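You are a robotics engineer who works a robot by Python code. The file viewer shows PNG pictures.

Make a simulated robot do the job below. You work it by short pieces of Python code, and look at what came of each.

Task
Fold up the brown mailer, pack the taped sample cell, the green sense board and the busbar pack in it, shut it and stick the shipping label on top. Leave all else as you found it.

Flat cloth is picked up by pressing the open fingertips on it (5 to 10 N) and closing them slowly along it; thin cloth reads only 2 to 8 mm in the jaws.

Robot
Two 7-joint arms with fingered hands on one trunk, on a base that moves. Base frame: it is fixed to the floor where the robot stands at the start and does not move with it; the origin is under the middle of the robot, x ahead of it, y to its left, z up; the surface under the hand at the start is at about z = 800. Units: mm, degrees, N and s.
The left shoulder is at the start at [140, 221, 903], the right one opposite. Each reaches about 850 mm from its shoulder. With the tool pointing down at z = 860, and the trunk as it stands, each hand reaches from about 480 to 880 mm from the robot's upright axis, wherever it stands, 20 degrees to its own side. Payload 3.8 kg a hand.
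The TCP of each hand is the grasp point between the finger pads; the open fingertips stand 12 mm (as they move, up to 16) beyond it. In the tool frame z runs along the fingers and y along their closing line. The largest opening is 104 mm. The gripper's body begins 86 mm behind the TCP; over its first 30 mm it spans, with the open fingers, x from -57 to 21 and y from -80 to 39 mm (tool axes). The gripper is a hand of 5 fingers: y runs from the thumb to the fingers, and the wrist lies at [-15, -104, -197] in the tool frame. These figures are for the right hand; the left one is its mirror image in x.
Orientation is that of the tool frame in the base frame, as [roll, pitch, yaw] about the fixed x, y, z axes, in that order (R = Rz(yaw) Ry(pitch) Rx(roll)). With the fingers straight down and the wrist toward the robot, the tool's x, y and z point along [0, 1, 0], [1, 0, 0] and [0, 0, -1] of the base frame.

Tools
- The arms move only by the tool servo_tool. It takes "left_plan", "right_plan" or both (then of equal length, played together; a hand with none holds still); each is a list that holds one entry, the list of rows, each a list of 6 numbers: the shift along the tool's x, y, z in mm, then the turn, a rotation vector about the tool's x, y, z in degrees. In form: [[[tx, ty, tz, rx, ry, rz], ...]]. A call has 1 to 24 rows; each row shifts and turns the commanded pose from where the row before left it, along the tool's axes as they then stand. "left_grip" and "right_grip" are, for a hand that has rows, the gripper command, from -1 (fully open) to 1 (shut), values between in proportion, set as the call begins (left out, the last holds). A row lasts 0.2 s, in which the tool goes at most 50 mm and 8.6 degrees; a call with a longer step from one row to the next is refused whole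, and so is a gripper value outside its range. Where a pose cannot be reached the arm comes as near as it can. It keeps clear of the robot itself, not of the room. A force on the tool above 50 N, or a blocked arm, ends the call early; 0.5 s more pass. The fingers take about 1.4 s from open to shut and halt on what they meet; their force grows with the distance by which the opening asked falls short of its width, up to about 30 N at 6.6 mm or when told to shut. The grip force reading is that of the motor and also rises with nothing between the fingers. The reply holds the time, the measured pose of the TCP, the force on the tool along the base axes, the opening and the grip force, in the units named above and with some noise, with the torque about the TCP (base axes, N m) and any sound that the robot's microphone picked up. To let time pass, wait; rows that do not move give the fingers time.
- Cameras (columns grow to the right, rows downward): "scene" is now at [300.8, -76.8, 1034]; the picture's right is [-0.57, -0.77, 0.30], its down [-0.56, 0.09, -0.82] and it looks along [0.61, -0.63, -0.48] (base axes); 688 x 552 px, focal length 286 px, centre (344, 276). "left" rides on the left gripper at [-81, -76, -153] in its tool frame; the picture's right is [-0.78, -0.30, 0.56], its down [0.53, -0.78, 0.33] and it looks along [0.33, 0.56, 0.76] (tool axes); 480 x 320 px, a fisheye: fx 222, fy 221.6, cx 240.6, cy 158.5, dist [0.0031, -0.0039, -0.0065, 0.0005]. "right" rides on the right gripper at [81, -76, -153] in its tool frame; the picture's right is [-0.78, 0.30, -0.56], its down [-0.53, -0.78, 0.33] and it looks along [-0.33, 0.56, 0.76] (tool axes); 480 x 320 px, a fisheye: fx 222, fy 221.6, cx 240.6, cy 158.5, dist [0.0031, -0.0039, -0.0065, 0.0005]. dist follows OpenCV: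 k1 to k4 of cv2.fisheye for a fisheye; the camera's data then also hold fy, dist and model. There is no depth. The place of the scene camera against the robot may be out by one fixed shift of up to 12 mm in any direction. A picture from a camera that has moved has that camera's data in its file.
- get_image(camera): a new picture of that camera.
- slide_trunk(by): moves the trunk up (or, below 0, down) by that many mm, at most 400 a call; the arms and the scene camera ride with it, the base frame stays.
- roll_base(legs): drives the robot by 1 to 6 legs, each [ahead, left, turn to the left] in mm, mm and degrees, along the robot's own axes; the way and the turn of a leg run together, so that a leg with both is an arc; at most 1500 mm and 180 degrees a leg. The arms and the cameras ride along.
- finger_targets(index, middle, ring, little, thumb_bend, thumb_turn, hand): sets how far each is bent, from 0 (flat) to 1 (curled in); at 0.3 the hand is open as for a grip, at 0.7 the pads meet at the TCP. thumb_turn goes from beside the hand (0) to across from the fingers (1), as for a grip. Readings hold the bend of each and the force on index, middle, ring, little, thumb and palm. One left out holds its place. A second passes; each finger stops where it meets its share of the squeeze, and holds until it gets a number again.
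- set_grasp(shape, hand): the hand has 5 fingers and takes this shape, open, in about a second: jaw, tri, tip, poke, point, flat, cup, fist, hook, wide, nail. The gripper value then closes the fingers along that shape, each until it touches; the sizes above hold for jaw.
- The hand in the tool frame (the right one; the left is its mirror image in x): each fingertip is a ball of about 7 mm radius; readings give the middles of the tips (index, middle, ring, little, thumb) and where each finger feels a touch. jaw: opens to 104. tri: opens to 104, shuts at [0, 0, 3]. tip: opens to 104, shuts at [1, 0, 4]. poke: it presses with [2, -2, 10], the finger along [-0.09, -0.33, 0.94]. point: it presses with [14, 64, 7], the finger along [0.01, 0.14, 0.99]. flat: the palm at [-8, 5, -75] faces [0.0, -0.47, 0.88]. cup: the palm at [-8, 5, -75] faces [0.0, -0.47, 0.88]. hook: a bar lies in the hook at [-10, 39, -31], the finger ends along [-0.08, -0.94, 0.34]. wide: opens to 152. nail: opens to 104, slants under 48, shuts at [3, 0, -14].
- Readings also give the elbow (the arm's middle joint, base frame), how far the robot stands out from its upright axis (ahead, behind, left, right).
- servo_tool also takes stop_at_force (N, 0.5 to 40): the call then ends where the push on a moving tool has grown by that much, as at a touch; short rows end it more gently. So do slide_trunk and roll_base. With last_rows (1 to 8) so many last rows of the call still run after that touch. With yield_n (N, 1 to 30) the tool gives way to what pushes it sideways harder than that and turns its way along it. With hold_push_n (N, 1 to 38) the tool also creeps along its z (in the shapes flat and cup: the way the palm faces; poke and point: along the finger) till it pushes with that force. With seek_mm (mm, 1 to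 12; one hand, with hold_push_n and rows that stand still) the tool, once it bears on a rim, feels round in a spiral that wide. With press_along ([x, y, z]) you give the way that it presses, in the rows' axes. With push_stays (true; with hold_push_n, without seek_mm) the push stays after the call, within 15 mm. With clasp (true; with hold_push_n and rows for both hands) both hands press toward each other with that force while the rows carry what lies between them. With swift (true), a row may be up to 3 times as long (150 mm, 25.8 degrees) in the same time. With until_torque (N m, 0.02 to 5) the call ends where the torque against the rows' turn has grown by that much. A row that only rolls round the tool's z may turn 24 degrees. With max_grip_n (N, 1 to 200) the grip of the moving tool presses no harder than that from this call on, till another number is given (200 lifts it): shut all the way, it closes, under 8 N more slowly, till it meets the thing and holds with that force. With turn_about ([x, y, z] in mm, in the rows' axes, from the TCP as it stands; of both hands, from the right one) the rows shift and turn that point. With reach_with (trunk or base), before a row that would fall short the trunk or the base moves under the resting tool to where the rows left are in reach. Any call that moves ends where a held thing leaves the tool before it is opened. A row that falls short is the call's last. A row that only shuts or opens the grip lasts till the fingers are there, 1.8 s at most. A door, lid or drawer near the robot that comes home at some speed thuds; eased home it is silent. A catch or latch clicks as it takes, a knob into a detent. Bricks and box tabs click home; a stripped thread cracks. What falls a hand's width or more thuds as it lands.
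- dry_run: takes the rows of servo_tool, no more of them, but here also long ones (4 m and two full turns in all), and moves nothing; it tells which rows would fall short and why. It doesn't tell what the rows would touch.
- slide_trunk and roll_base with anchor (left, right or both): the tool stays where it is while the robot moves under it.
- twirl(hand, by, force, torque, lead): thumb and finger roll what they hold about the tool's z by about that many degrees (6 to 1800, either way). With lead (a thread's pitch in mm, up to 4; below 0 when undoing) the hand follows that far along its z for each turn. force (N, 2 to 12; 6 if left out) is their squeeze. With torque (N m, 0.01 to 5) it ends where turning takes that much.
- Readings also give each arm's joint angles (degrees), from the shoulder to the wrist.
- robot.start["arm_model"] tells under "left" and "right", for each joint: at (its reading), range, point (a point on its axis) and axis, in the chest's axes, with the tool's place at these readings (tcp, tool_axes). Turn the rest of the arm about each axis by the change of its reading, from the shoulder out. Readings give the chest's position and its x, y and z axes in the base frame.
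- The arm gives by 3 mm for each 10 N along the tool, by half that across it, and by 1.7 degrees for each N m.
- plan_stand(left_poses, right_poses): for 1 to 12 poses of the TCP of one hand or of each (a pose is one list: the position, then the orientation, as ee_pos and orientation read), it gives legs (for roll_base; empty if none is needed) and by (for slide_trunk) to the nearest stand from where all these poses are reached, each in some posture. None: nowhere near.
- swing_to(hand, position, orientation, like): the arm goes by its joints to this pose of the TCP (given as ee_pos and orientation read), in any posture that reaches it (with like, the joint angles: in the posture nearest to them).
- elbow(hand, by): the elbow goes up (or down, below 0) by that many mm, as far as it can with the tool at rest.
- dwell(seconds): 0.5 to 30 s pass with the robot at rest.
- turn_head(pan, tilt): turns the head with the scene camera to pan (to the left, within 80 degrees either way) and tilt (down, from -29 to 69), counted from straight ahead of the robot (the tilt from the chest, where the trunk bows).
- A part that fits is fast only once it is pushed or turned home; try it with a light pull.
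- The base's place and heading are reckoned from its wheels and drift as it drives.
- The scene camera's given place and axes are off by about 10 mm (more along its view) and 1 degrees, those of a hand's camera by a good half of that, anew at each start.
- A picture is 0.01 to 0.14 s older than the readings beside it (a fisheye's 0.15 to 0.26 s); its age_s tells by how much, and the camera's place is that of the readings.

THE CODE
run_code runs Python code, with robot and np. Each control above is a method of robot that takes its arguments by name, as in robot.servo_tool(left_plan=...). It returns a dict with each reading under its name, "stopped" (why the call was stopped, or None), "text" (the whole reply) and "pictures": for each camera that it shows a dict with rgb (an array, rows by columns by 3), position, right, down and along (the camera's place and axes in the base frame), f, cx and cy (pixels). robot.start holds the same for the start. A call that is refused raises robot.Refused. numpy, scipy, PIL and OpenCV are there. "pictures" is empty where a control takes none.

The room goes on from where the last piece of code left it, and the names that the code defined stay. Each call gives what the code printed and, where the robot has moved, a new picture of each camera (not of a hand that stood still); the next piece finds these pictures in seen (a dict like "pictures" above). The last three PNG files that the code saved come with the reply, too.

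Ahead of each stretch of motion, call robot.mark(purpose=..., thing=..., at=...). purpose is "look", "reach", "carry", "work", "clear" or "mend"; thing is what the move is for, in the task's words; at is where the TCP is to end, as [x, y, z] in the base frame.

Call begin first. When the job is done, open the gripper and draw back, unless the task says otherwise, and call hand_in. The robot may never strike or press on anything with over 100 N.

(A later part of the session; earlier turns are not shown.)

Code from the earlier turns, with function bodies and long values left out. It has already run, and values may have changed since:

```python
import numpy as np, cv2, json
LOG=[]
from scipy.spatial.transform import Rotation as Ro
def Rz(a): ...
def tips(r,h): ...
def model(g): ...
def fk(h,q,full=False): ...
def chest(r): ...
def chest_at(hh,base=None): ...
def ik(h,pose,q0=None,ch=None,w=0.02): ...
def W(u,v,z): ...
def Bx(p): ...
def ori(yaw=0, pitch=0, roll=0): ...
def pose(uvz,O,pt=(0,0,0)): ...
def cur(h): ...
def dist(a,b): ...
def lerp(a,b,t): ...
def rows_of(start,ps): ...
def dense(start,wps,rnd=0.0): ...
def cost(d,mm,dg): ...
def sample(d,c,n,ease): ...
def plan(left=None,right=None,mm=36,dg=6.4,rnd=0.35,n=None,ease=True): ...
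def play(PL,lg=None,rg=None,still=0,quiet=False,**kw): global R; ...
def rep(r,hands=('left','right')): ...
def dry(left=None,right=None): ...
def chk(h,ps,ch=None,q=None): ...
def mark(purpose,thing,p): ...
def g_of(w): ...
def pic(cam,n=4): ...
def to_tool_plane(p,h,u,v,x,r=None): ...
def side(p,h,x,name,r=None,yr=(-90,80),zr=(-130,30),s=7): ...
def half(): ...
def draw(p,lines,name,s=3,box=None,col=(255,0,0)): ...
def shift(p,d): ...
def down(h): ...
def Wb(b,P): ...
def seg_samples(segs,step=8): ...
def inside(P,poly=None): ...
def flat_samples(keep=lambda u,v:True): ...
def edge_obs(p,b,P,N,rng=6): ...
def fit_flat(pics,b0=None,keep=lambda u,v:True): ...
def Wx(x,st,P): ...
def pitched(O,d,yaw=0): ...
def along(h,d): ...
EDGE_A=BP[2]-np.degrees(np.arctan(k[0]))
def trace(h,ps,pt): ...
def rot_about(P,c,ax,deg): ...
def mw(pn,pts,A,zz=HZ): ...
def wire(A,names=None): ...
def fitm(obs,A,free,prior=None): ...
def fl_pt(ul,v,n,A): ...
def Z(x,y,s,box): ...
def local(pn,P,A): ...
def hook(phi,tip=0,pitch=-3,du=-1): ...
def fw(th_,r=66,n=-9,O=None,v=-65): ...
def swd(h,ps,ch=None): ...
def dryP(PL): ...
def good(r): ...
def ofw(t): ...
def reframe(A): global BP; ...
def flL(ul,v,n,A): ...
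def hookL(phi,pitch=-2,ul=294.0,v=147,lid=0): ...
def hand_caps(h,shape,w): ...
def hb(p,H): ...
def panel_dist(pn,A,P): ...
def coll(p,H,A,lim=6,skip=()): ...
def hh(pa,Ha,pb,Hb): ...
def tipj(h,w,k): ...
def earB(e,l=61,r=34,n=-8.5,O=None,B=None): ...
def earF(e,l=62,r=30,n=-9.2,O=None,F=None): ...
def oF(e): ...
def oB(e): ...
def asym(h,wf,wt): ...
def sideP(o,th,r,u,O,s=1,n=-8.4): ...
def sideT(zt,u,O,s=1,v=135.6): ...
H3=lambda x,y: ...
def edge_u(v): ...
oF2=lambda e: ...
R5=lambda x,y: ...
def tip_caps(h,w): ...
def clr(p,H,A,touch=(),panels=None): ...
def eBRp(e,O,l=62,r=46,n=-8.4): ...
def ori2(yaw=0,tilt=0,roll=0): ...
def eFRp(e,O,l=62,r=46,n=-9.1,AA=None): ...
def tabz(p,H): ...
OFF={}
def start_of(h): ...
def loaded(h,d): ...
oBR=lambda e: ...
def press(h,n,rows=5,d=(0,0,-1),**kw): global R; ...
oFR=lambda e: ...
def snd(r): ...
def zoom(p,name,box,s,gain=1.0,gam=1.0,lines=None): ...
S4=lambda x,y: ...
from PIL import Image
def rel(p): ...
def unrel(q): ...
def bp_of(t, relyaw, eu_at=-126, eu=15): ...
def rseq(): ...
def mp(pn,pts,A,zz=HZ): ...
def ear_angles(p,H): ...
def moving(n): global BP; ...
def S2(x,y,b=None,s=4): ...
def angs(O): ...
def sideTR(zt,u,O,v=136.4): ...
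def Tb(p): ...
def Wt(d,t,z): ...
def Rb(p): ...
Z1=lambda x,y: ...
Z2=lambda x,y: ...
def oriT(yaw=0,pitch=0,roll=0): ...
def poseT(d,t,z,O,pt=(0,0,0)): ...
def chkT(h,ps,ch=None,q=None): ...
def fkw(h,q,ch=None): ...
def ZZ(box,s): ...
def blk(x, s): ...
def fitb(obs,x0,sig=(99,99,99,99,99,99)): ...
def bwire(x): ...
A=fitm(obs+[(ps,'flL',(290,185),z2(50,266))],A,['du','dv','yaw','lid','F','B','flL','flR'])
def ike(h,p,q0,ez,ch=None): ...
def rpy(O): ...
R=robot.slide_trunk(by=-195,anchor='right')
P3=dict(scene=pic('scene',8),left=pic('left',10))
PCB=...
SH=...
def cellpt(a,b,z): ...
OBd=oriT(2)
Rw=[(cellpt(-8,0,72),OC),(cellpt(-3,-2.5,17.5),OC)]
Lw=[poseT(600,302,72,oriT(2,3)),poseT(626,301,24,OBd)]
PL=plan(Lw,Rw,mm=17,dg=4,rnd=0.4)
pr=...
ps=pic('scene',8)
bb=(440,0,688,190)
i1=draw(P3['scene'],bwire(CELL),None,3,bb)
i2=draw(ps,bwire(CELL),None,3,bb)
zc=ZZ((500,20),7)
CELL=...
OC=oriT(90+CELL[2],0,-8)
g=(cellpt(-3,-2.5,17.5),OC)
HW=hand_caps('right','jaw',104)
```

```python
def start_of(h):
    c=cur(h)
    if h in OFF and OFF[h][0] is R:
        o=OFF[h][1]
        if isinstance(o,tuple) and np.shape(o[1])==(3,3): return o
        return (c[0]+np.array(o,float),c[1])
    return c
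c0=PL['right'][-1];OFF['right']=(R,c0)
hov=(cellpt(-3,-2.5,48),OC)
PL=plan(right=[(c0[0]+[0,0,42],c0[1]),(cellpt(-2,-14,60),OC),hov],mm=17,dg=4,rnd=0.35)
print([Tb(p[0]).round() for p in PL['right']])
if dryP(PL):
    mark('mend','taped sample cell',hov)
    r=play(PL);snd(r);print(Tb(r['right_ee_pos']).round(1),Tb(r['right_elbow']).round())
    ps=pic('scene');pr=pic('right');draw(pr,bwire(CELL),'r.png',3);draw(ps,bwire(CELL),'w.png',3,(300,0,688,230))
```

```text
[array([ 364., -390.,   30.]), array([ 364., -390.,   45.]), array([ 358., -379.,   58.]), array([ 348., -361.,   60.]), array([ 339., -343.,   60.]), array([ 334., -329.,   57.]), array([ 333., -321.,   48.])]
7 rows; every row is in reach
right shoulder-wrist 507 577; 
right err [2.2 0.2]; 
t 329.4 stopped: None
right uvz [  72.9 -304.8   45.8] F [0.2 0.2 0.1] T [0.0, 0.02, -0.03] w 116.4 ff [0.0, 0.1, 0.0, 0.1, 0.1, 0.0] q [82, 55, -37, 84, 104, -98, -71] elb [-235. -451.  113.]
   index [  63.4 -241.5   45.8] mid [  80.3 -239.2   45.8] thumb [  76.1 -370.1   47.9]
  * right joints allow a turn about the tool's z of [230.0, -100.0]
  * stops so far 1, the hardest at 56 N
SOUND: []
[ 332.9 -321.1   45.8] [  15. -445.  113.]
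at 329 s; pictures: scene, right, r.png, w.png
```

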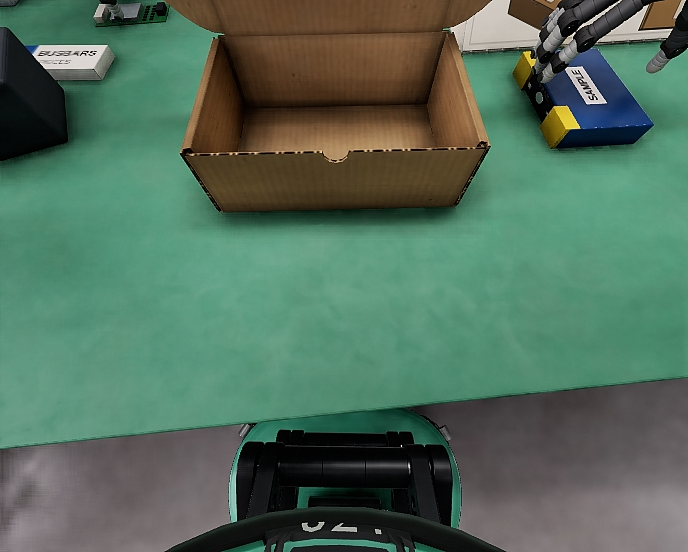

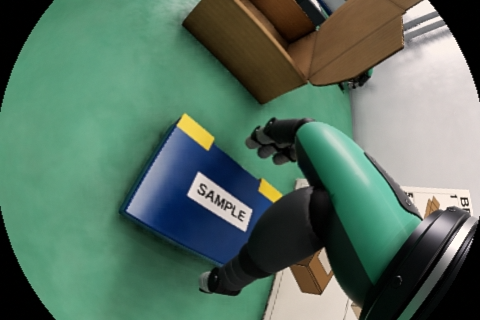

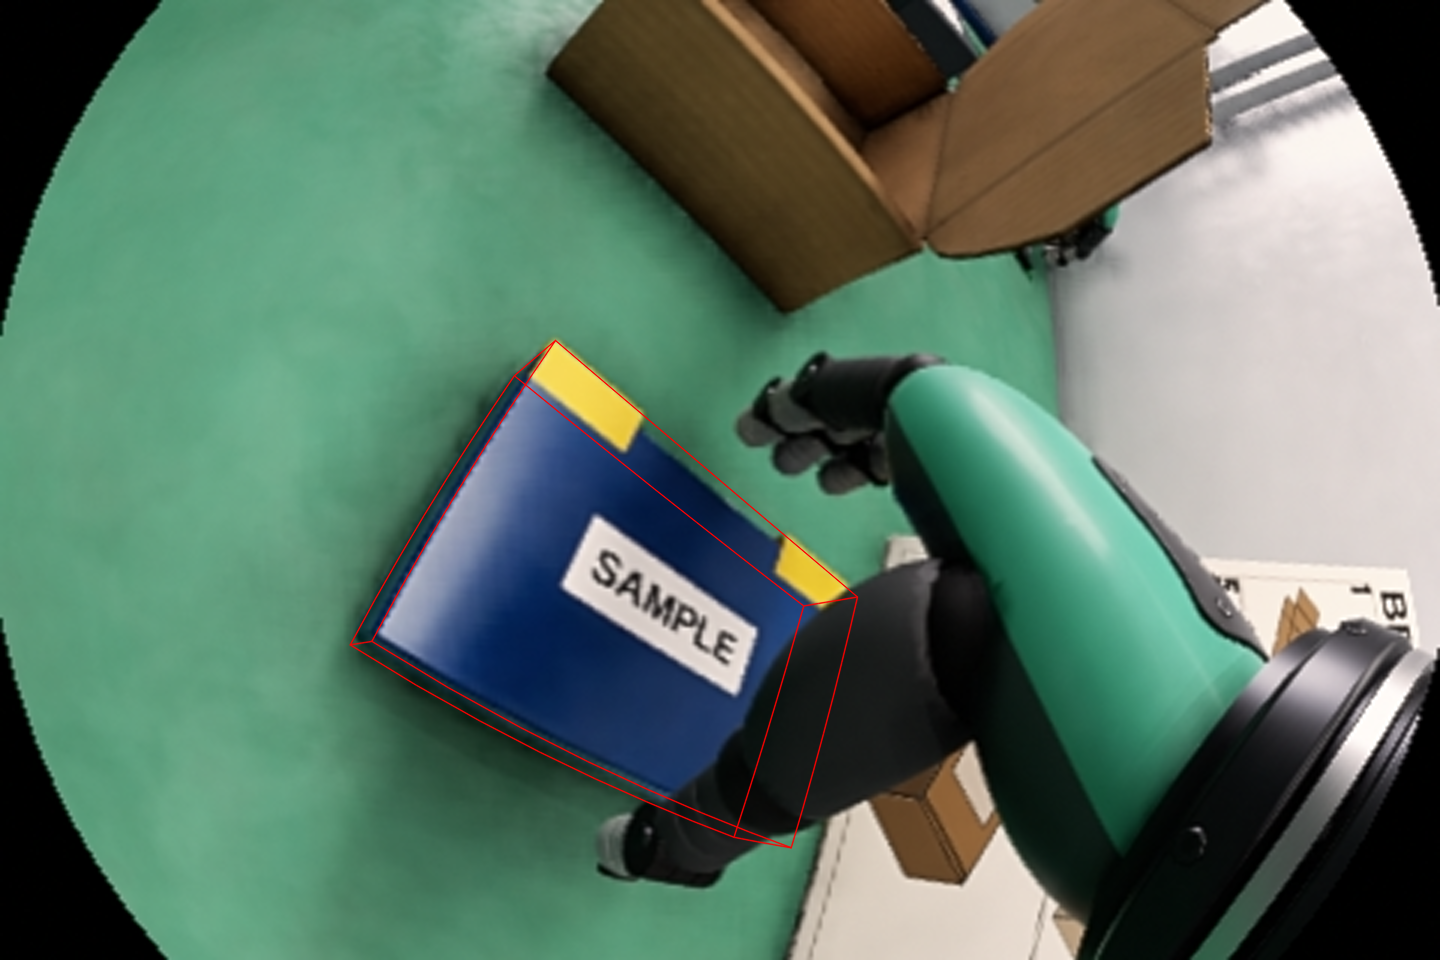

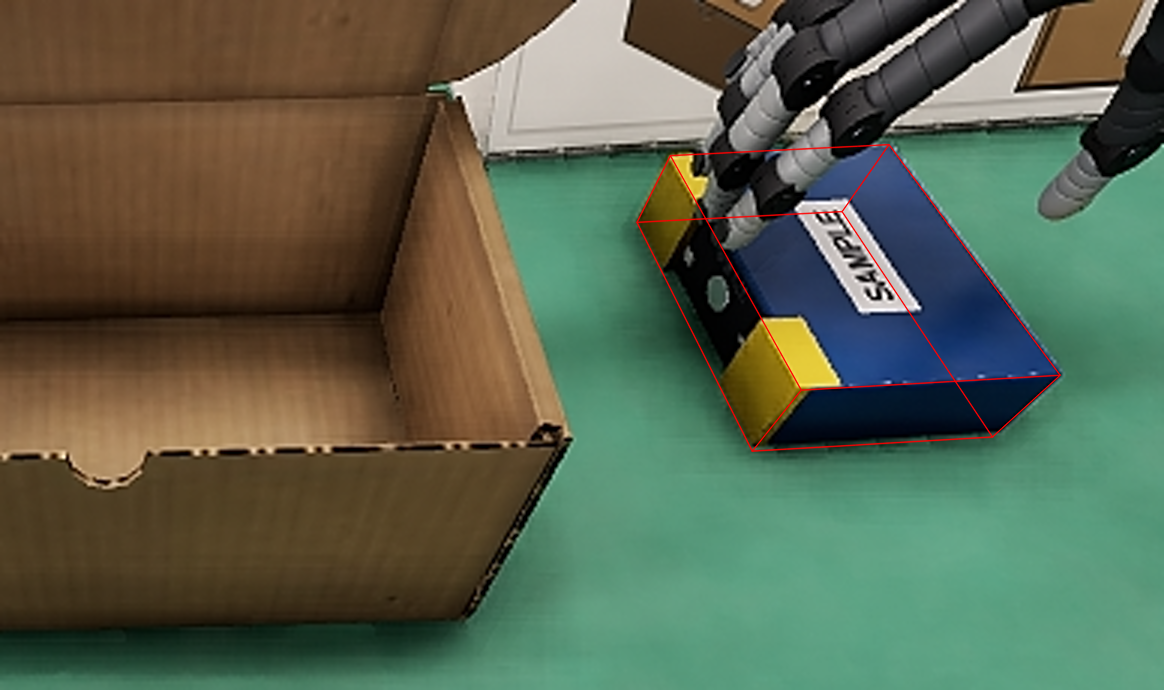

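```python
g=(cellpt(-2.5,-2,16.5),OC);c=cur('right')
mark('reach','taped sample cell',g)
r=play(dict(right=[lerp(c,g,t) for t in(0.25,0.6,0.88,1)]))
if not r['stopped'] and abs(r['right_contact_force'][2])<4:
    r=play(dict(right=[cur('right')]*1),rg=1,max_grip_n=200);print(r['right_fingertips'],r['right_gripper_force'])
    gl=poseT(626,300.5,9,OBd);c=cur('left');mark('reach','green sense board',gl)
    r=play(dict(left=[lerp(c,gl,t) for t in(0.3,0.55,0.7,0.8,0.9,1)]),stop_at_force=2.5);print(Tb(r['left_ee_pos']).round(1),r['left_fingertips'],Tb(r['left_elbow']).round());rep(r,['right'])
    pl=pic('left',8);draw(pl,bwire(SH)+bwire(PCB),'l.png',8,(170,100,340,290))
```

```text
right err [1.7 0.2]; 
t 330.7 stopped: None
right uvz [  74.1 -302.6   17.1] F [-0.1  0.8  0.4] T [0.03, 0.0, -0.01] w 116.4 ff [0.0, 0.0, 0.0, 0.1, 0.1, 0.0] q [78, 56, -37, 84, 103, -95, -73] elb [-241. -454.  102.]
   index [  65.  -239.3   17.1] mid [  81.9 -237.    17.1] thumb [  76.7 -368.8   19.1]
  * right joints allow a turn about the tool's z of [240.0, -110.0]
  * stops so far 1, the hardest at 56 N
right err [1.1 0.1]; 
t 332.1 stopped: None
right uvz [  73.5 -303.5   17.6] F [ 0.6 -1.2  1.2] T [-0.06, 0.07, 0.12] w 92.6 ff [13.6, 7.3, 4.1, 0.0, 27.0, 0.1] q [79, 56, -37, 84, 103, -95, -73] elb [-239. -454.  103.]
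   index [  66.8 -248.6   13.9] mid [  82.6 -250.1   15. ] thumb [  75.9 -359.5   14.7]
  * left_mean force [0.05, -0.11, -0.07]
  * right_mean force [0.0, 0.0, 0.57]
  * right_touch [[6.7, 48.1, -11.4], [-11.1, 48.1, 4.5], [-27.7, 47.8, -0.2], None, [0.2, -49.0, -10.0]]
  * right joints allow a turn about the tool's z of [240.0, -110.0]
  * stops so far 1, the hardest at 56 N
[[4.8, 55.1, 3.0], [-10.9, 52.9, 4.0], [-27.3, 52.9, -0.5], [-42.7, 51.7, -15.4], [0.5, -56.1, 3.0]] 30.0
left err [2.7 0.3]; 
t 334.2 stopped: stopped in row 6 (left hand): the force on the tool changed by as much as was asked; the commanded pose now lies on the row's line, as far along as the tool got
left uvz [321.9 335.5  11.6] F [-0.5 -0.7  2.1] T [0.0, -0.1, -0.02] w 65.6 ff [0.0, 1.7, 0.0, 0.1, 0.0, 0.0] q [97, 26, -34, 39, 37, -70, 8] elb [-105.  325.  135.]
   index [363.8 333.9   6.9] mid [362.3 351.2   8. ] thumb [280.2 330.5   9.3]
  * left_touch [None, [8.8, 42.0, 11.7], None, None, None]
  * right_touch [[7.4, 47.6, -9.2], [-10.5, 48.1, 3.8], [-28.3, 48.2, 0.4], None, [1.5, -49.1, -9.3]]
  * left joints allow a turn about the tool's z of [20.0, -40.0]
  * stops so far 1, the hardest at 56 N
  * stopped in row 6 (left hand) the force on the tool changed by as much as was asked; the commanded pose now lies on the row's line, as far along as the tool got
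[626.6 300.   11.6] [[-6.1, 41.5, 4.8], [11.2, 41.9, 3.7], [26.8, 41.7, 0.3], [42.1, 42.7, -12.5], [-0.4, -42.0, 2.2]] [200. 319. 135.]

t 334.2 stopped: stopped in row 6 (left hand): the force on the tool changed by as much as was asked; the commanded pose now lies on the row's line, as far along as the tool got
right uvz [  73.5 -303.1   18.1] F [ 1.3 -0.1  0.1] T [0.0, 0.09, 0.01] w 92.6 ff [18.0, 10.7, 4.8, 0.1, 33.9, 0.0] q [79, 55, -38, 84, 103, -96, -73] elb [-240. -454.  100.]
   index [  64.9 -248.5   12.8] mid [  82.1 -250.9   15.6] thumb [  76.2 -359.1   15.2]
  * left_touch [None, [8.8, 42.0, 11.7], None, None, None]
  * right_touch [[7.4, 47.6, -9.2], [-10.5, 48.1, 3.8], [-28.3, 48.2, 0.4], None, [1.5, -49.1, -9.3]]
  * left joints allow a turn about the tool's z of [20.0, -40.0]
  * stops so far 1, the hardest at 56 N
  * stopped in row 6 (left hand) the force on the tool changed by as much as was asked; the commanded pose now lies on the row's line, as far along as the tool got
at 334 s; pictures: scene, right, left, l.png
```

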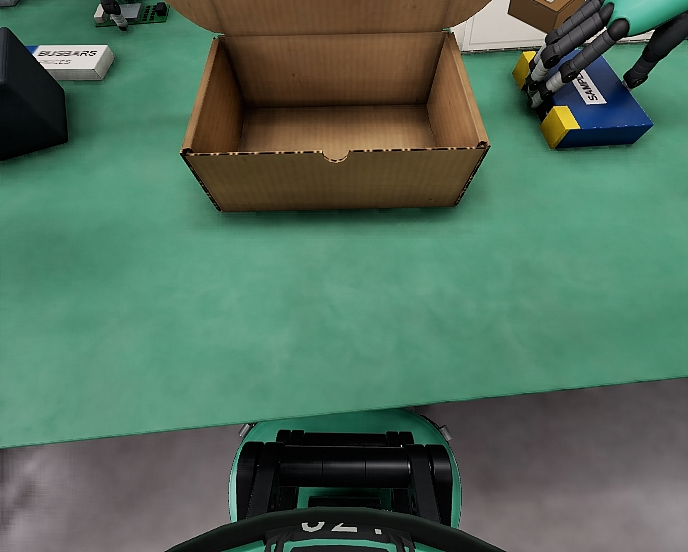

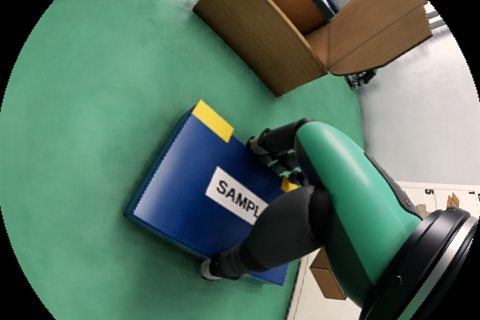

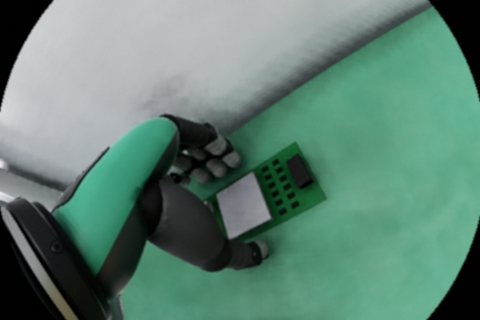

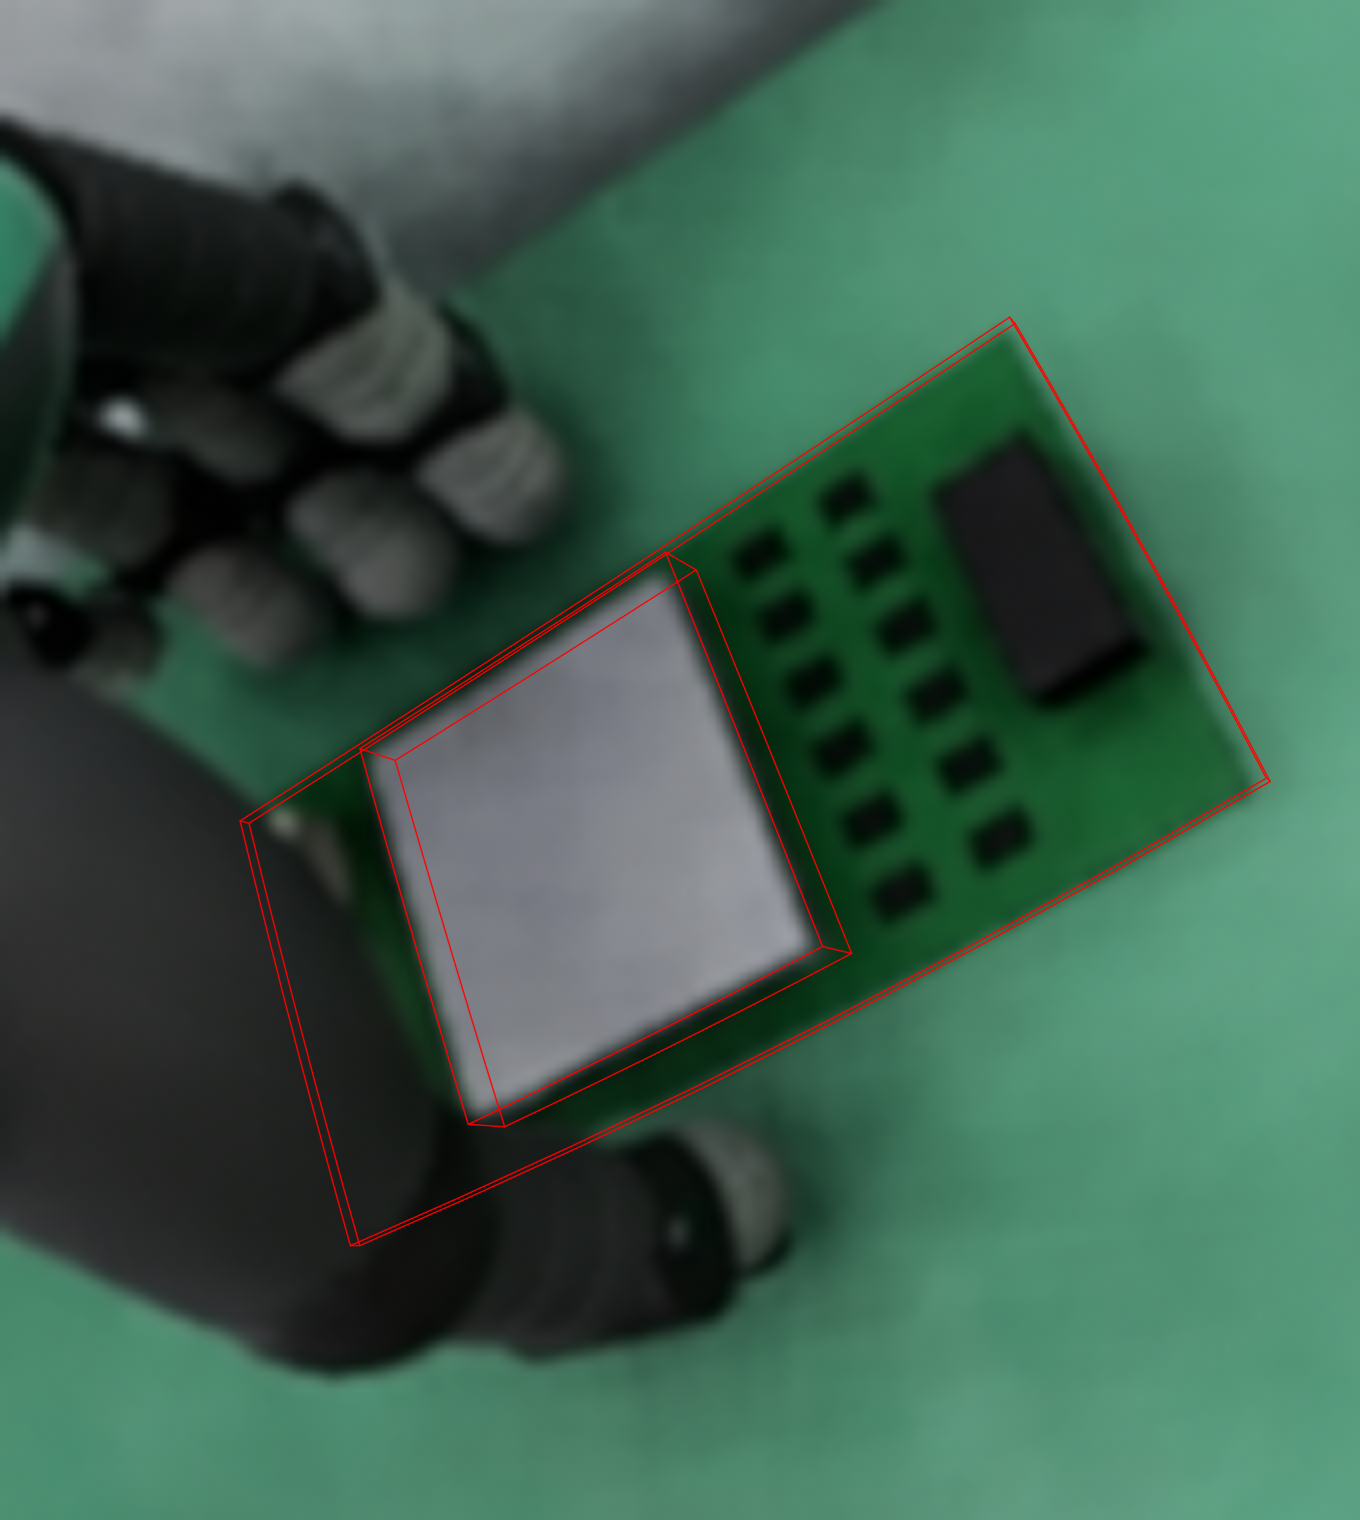

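```python
c=cur('left');p=(c[0]+[0,0,1.5],Ro.from_rotvec(Rz(EDGE_A+2)@np.array([0,-1.,0])*np.radians(1.4)).as_matrix()@c[1])
r=play(dict(left=[p]),quiet=True)
r=play(dict(left=[cur('left')]),lg=1,max_grip_n=10);print(r['left_fingertips'],r['left_gripper_force'])
pl=pic('left',8);draw(pl,bwire(SH)+bwire(PCB),'l.png',8,(170,100,340,290))
```

```text
left err [2.6 0.1]; 
t 337.7 stopped: None
left uvz [319.2 337.1  15.8] F [ 0.2 -0.3  5.2] T [0.0, 0.04, -0.02] w 32.2 ff [1.3, 2.2, 0.1, 0.0, 5.3, 0.0] q [95, 27, -34, 42, 37, -70, 8] elb [-109.  332.  127.]
   index [338.7 333.2  13.5] mid [339.5 350.   12.3] thumb [296.2 334.   13.1]
  * left_mean force [0.1, -0.03, 0.88]
  * left_touch [[-8.6, 19.2, 10.6], [13.8, 18.9, 10.8], None, None, [1.9, -23.6, 9.6]]
  * right_mean force [0.28, 0.28, 1.48]
  * right_touch [[7.5, 48.3, -9.3], [-10.9, 47.2, 4.2], [-27.9, 46.5, 0.3], None, [1.0, -49.8, -9.1]]
  * left joints allow a turn about the tool's z of [20.0, -50.0]
  * stops so far 1, the hardest at 56 N
[[-5.9, 18.9, 2.8], [10.7, 21.5, 4.0], [27.2, 16.4, 0.6], [43.1, 43.2, -12.9], [-0.5, -23.2, 2.2]] 7.5
at 338 s; pictures: scene, left, l.png
```

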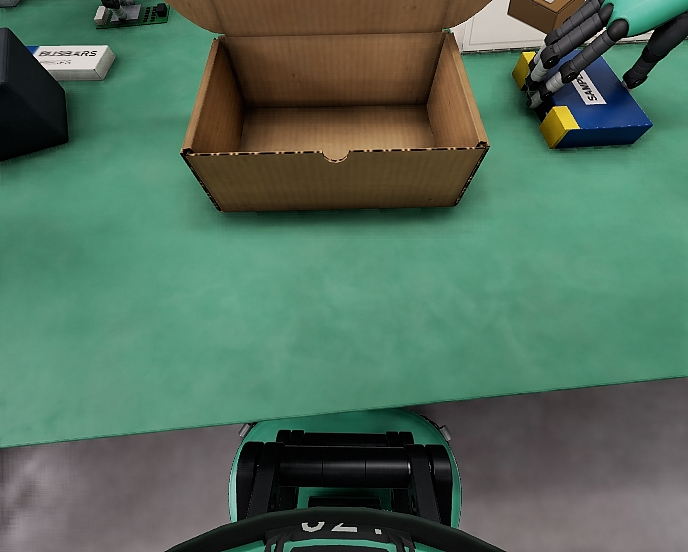

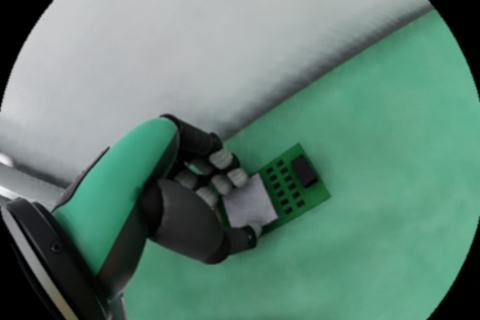

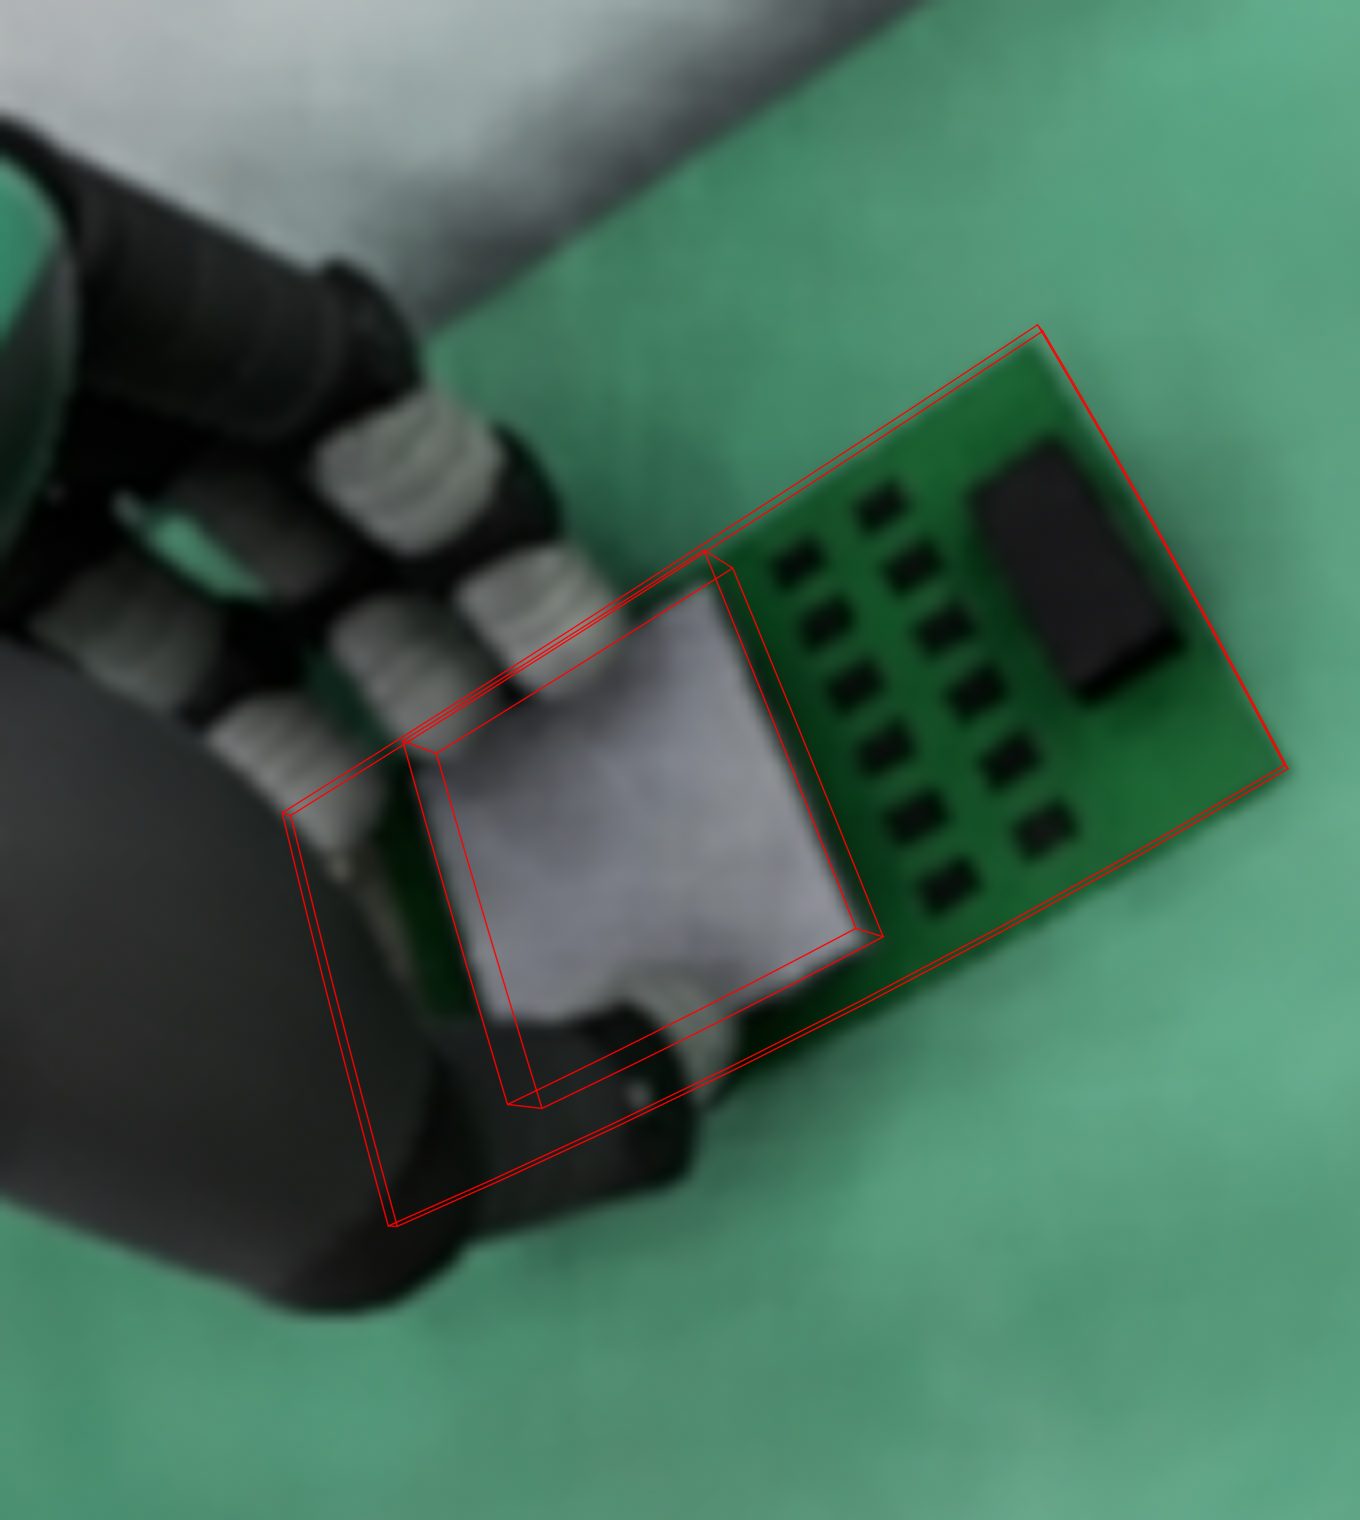

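```python
mark('mend','green sense board',poseT(626,300,12,OBd))
OFF['left']=(R,(0,0,-1.6));c=cur('left');p=(Wt(625.5,300,16.8),c[1])
r=play(dict(left=[p,p]),lg=g_of(55),quiet=True)
r=play(dict(left=[cur('left')]*4),hold_push_n=3,press_along=down('left'));print(Tb(r['left_ee_pos']).round(1))
r=play(dict(left=[cur('left')]*2),lg=1,max_grip_n=8,hold_push_n=3,press_along=down('left'));print(Tb(r['left_ee_pos']).round(1),r['left_fingertips'],r['left_gripper_force'])
pl=pic('left',8);draw(pl,bwire(SH)+bwire(PCB),'l.png',8,(170,100,340,290))
```

```text
left err [4.8 0.1]; 
t 340.0 stopped: None
left uvz [320.9 335.6  12.3] F [ 1.  -0.6  1.3] T [-0.01, 0.08, 0.01] w 54.2 ff [0.0, 0.0, 0.1, 0.1, 1.8, 0.0] q [95, 27, -34, 42, 37, -70, 8] elb [-110.  331.  129.]
   index [355.4 333.4   9.6] mid [353.3 349.9   8.7] thumb [286.6 331.9   9. ]
  * left_mean force [0.11, -0.03, 0.42]
  * left_touch [None, None, None, None, [-3.8, -39.3, 10.9]]
  * right_mean force [-0.05, 1.11, 2.03]
  * right_touch [[6.4, 47.0, -10.1], [-10.5, 47.5, 3.3], [-26.4, 47.1, 0.9], None, [1.0, -49.9, -9.2]]
  * left joints allow a turn about the tool's z of [20.0, -40.0]
  * stops so far 1, the hardest at 56 N
[625.6 300.1  12.3]
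left err [0.3 0.1]; 
t 341.6 stopped: None
left uvz [320.9 335.6  12.6] F [0.3 0.5 3.1] T [0.01, 0.0, 0.0] w 37.6 ff [3.9, 3.2, 0.1, 0.0, 7.3, 0.1] q [95, 27, -34, 42, 37, -70, 8] elb [-109.  331.  127.]
   index [345.4 332.4   9.1] mid [345.8 349.6   9.7] thumb [291.5 332.2   9.4]
  * left_mean force [-0.69, -0.32, 2.77]
  * left_touch [[-5.7, 20.1, 6.2], [14.4, 24.2, 11.3], None, None, [-0.2, -25.0, 5.1]]
  * right_mean force [0.18, 1.04, 1.51]
  * right_touch [[6.7, 46.8, -10.1], [-11.1, 47.2, 4.6], [-28.1, 47.4, 1.1], None, [1.2, -50.2, -9.1]]
  * left joints allow a turn about the tool's z of [20.0, -40.0]
  * stops so far 1, the hardest at 56 N
[625.6 300.1  12.6] [[-5.8, 23.9, 4.1], [11.2, 26.2, 3.5], [26.9, 19.6, -0.1], [42.3, 21.3, -12.2], [-0.2, -29.7, 2.5]] 8.0
at 342 s; pictures: scene, right, left, l.png
```

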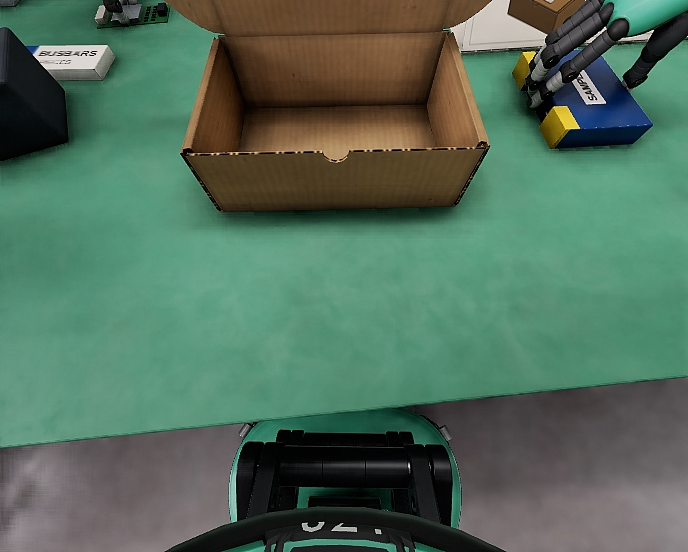

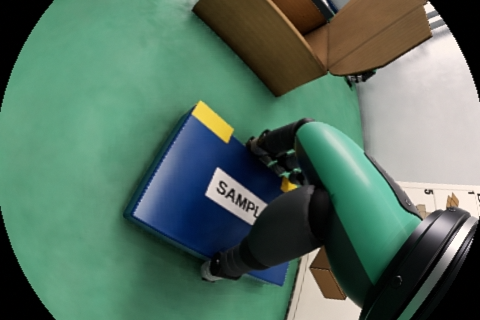

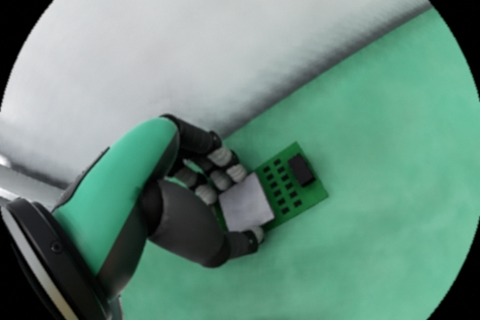

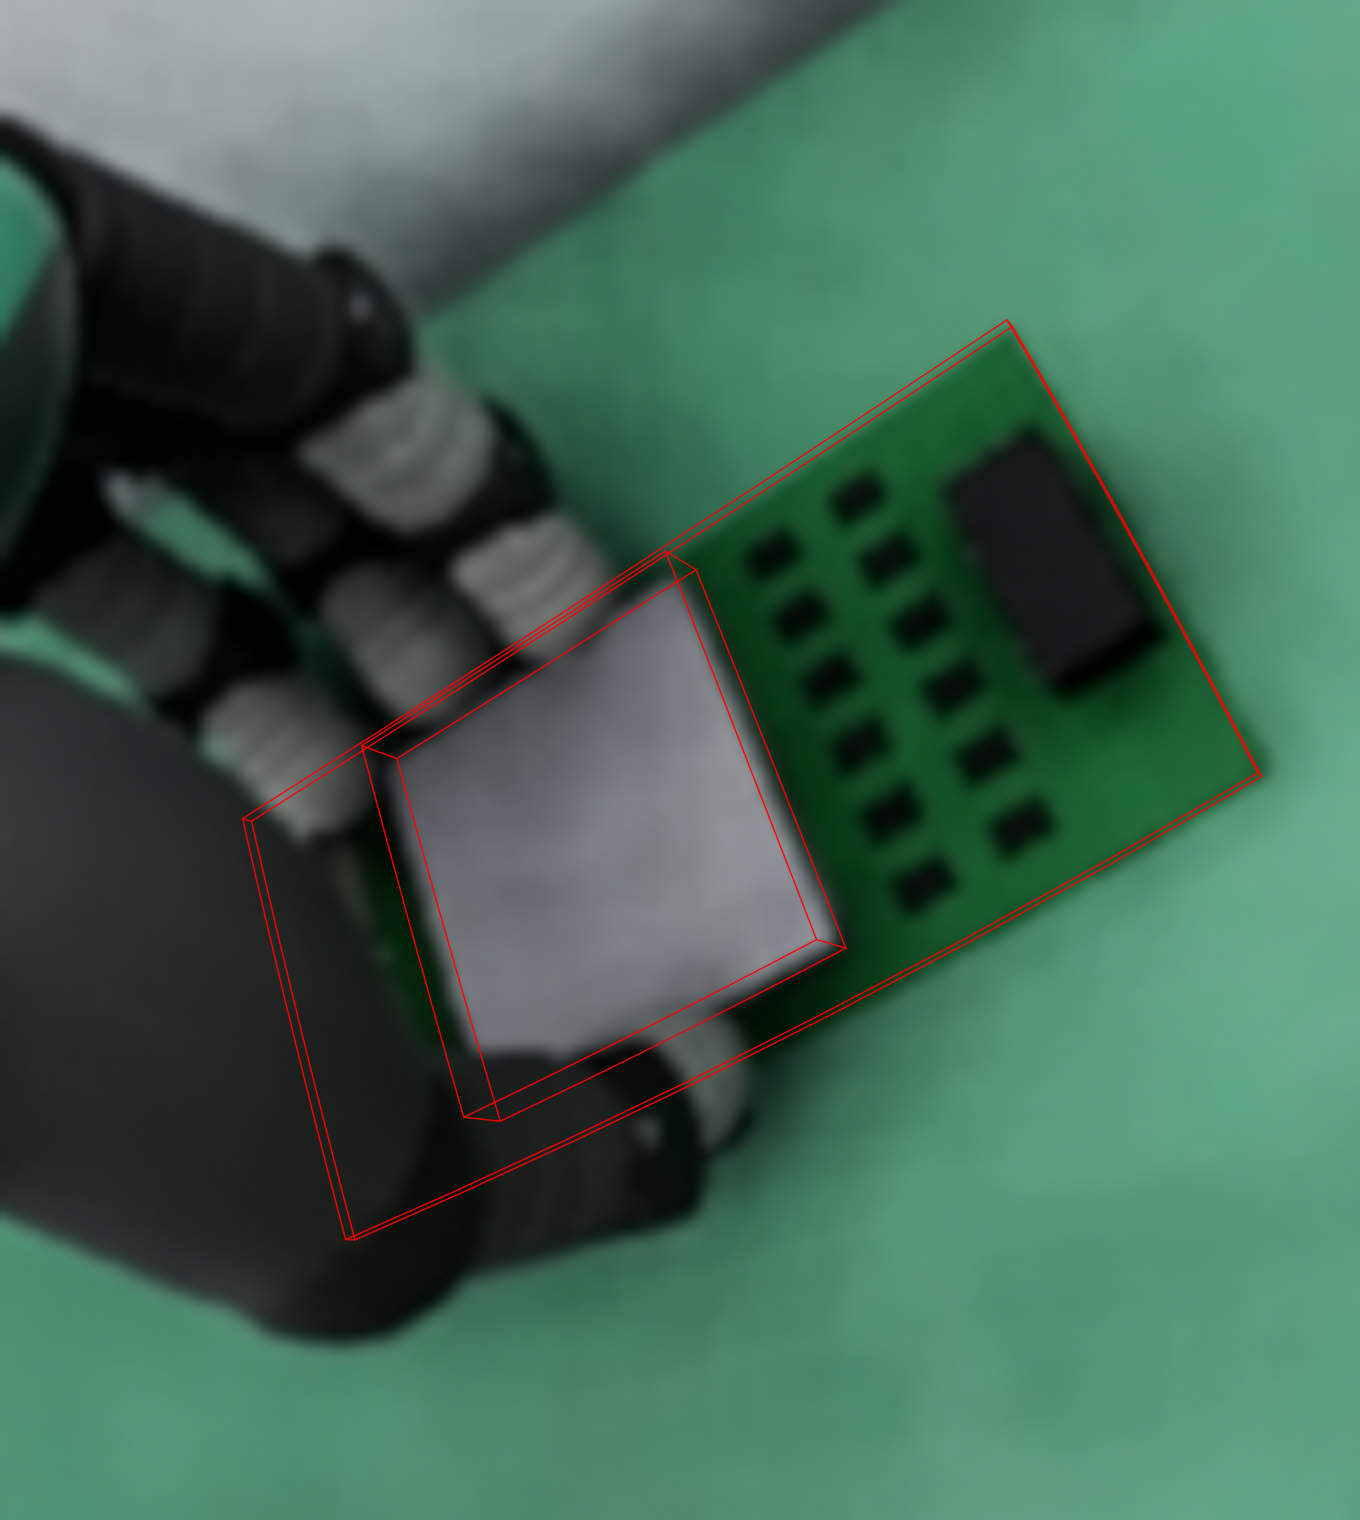

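```python
OFF['left']=(R,(0,0,-0.9));cl=cur('left');cr=cur('right')
zs=(0.5,2,4.5,8,13,19,25)
mark('carry','taped sample cell',shift(cr,(0,0,25)))
r=play(dict(left=[shift(cl,(0,0,z)) for z in zs],right=[shift(cr,(0,0,z*1.1)) for z in zs]),still=2);snd(r)
print(r['left_fingertips'],r['left_gripper_force'])
pl=pic('left',8);pr=pic('right');draw(pl,bwire(SH)+bwire(PCB),'l.png',8,(170,100,340,290));ps=pic('scene');zoom(ps,'z.png',(70,0,210,60),9)
```

```text
left err [2.  0.1]; right err [1.9 0.1]; 
t 344.4 stopped: None
left uvz [321.2 335.6  35.6] F [ 0.2 -0.3 -0.1] T [0.0, 0.02, -0.02] w 29.0 ff [2.3, 2.2, 0.0, 0.0, 4.8, 0.0] q [98, 26, -34, 41, 37, -72, 8] elb [-106.  328.  140.]
   index [340.4 332.5  32.2] mid [342.2 348.5  31.9] thumb [299.6 333.5  33.1]
right uvz [  74.  -303.1   45.5] F [ 1.2  0.5 -8.4] T [-0.02, 0.01, -0.02] w 98.8 ff [15.4, 10.8, 4.9, 0.1, 29.8, 0.1] q [82, 55, -37, 83, 104, -98, -71] elb [-233. -450.  110.]
   index [  66.6 -250.5   40.5] mid [  82.7 -251.6   42.8] thumb [  77.  -359.5   43.7]
  * left_mean force [0.19, 0.04, -0.34]
  * left_touch [[-9.3, 20.0, 12.3], [14.7, 20.1, 11.1], None, None, [5.2, -24.2, 10.8]]
  * right_mean force [0.09, -0.07, -8.22]
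  * right_touch [[5.8, 47.0, -7.4], [-10.8, 47.1, 3.5], [-28.0, 46.7, 0.9], None, [0.7, -50.4, -9.0]]
  * left joints allow a turn about the tool's z of [20.0, -40.0]
  * right joints allow a turn about the tool's z of [230.0, -100.0]
  * stops so far 1, the hardest at 56 N
SOUND: []
[[-5.1, 18.6, 3.8], [10.6, 22.2, 4.1], [26.8, 16.7, 0.4], [43.2, 17.4, -12.0], [0.3, -21.8, 2.0]] 8.0
at 344 s; pictures: scene, right, left, l.png, z.png
```

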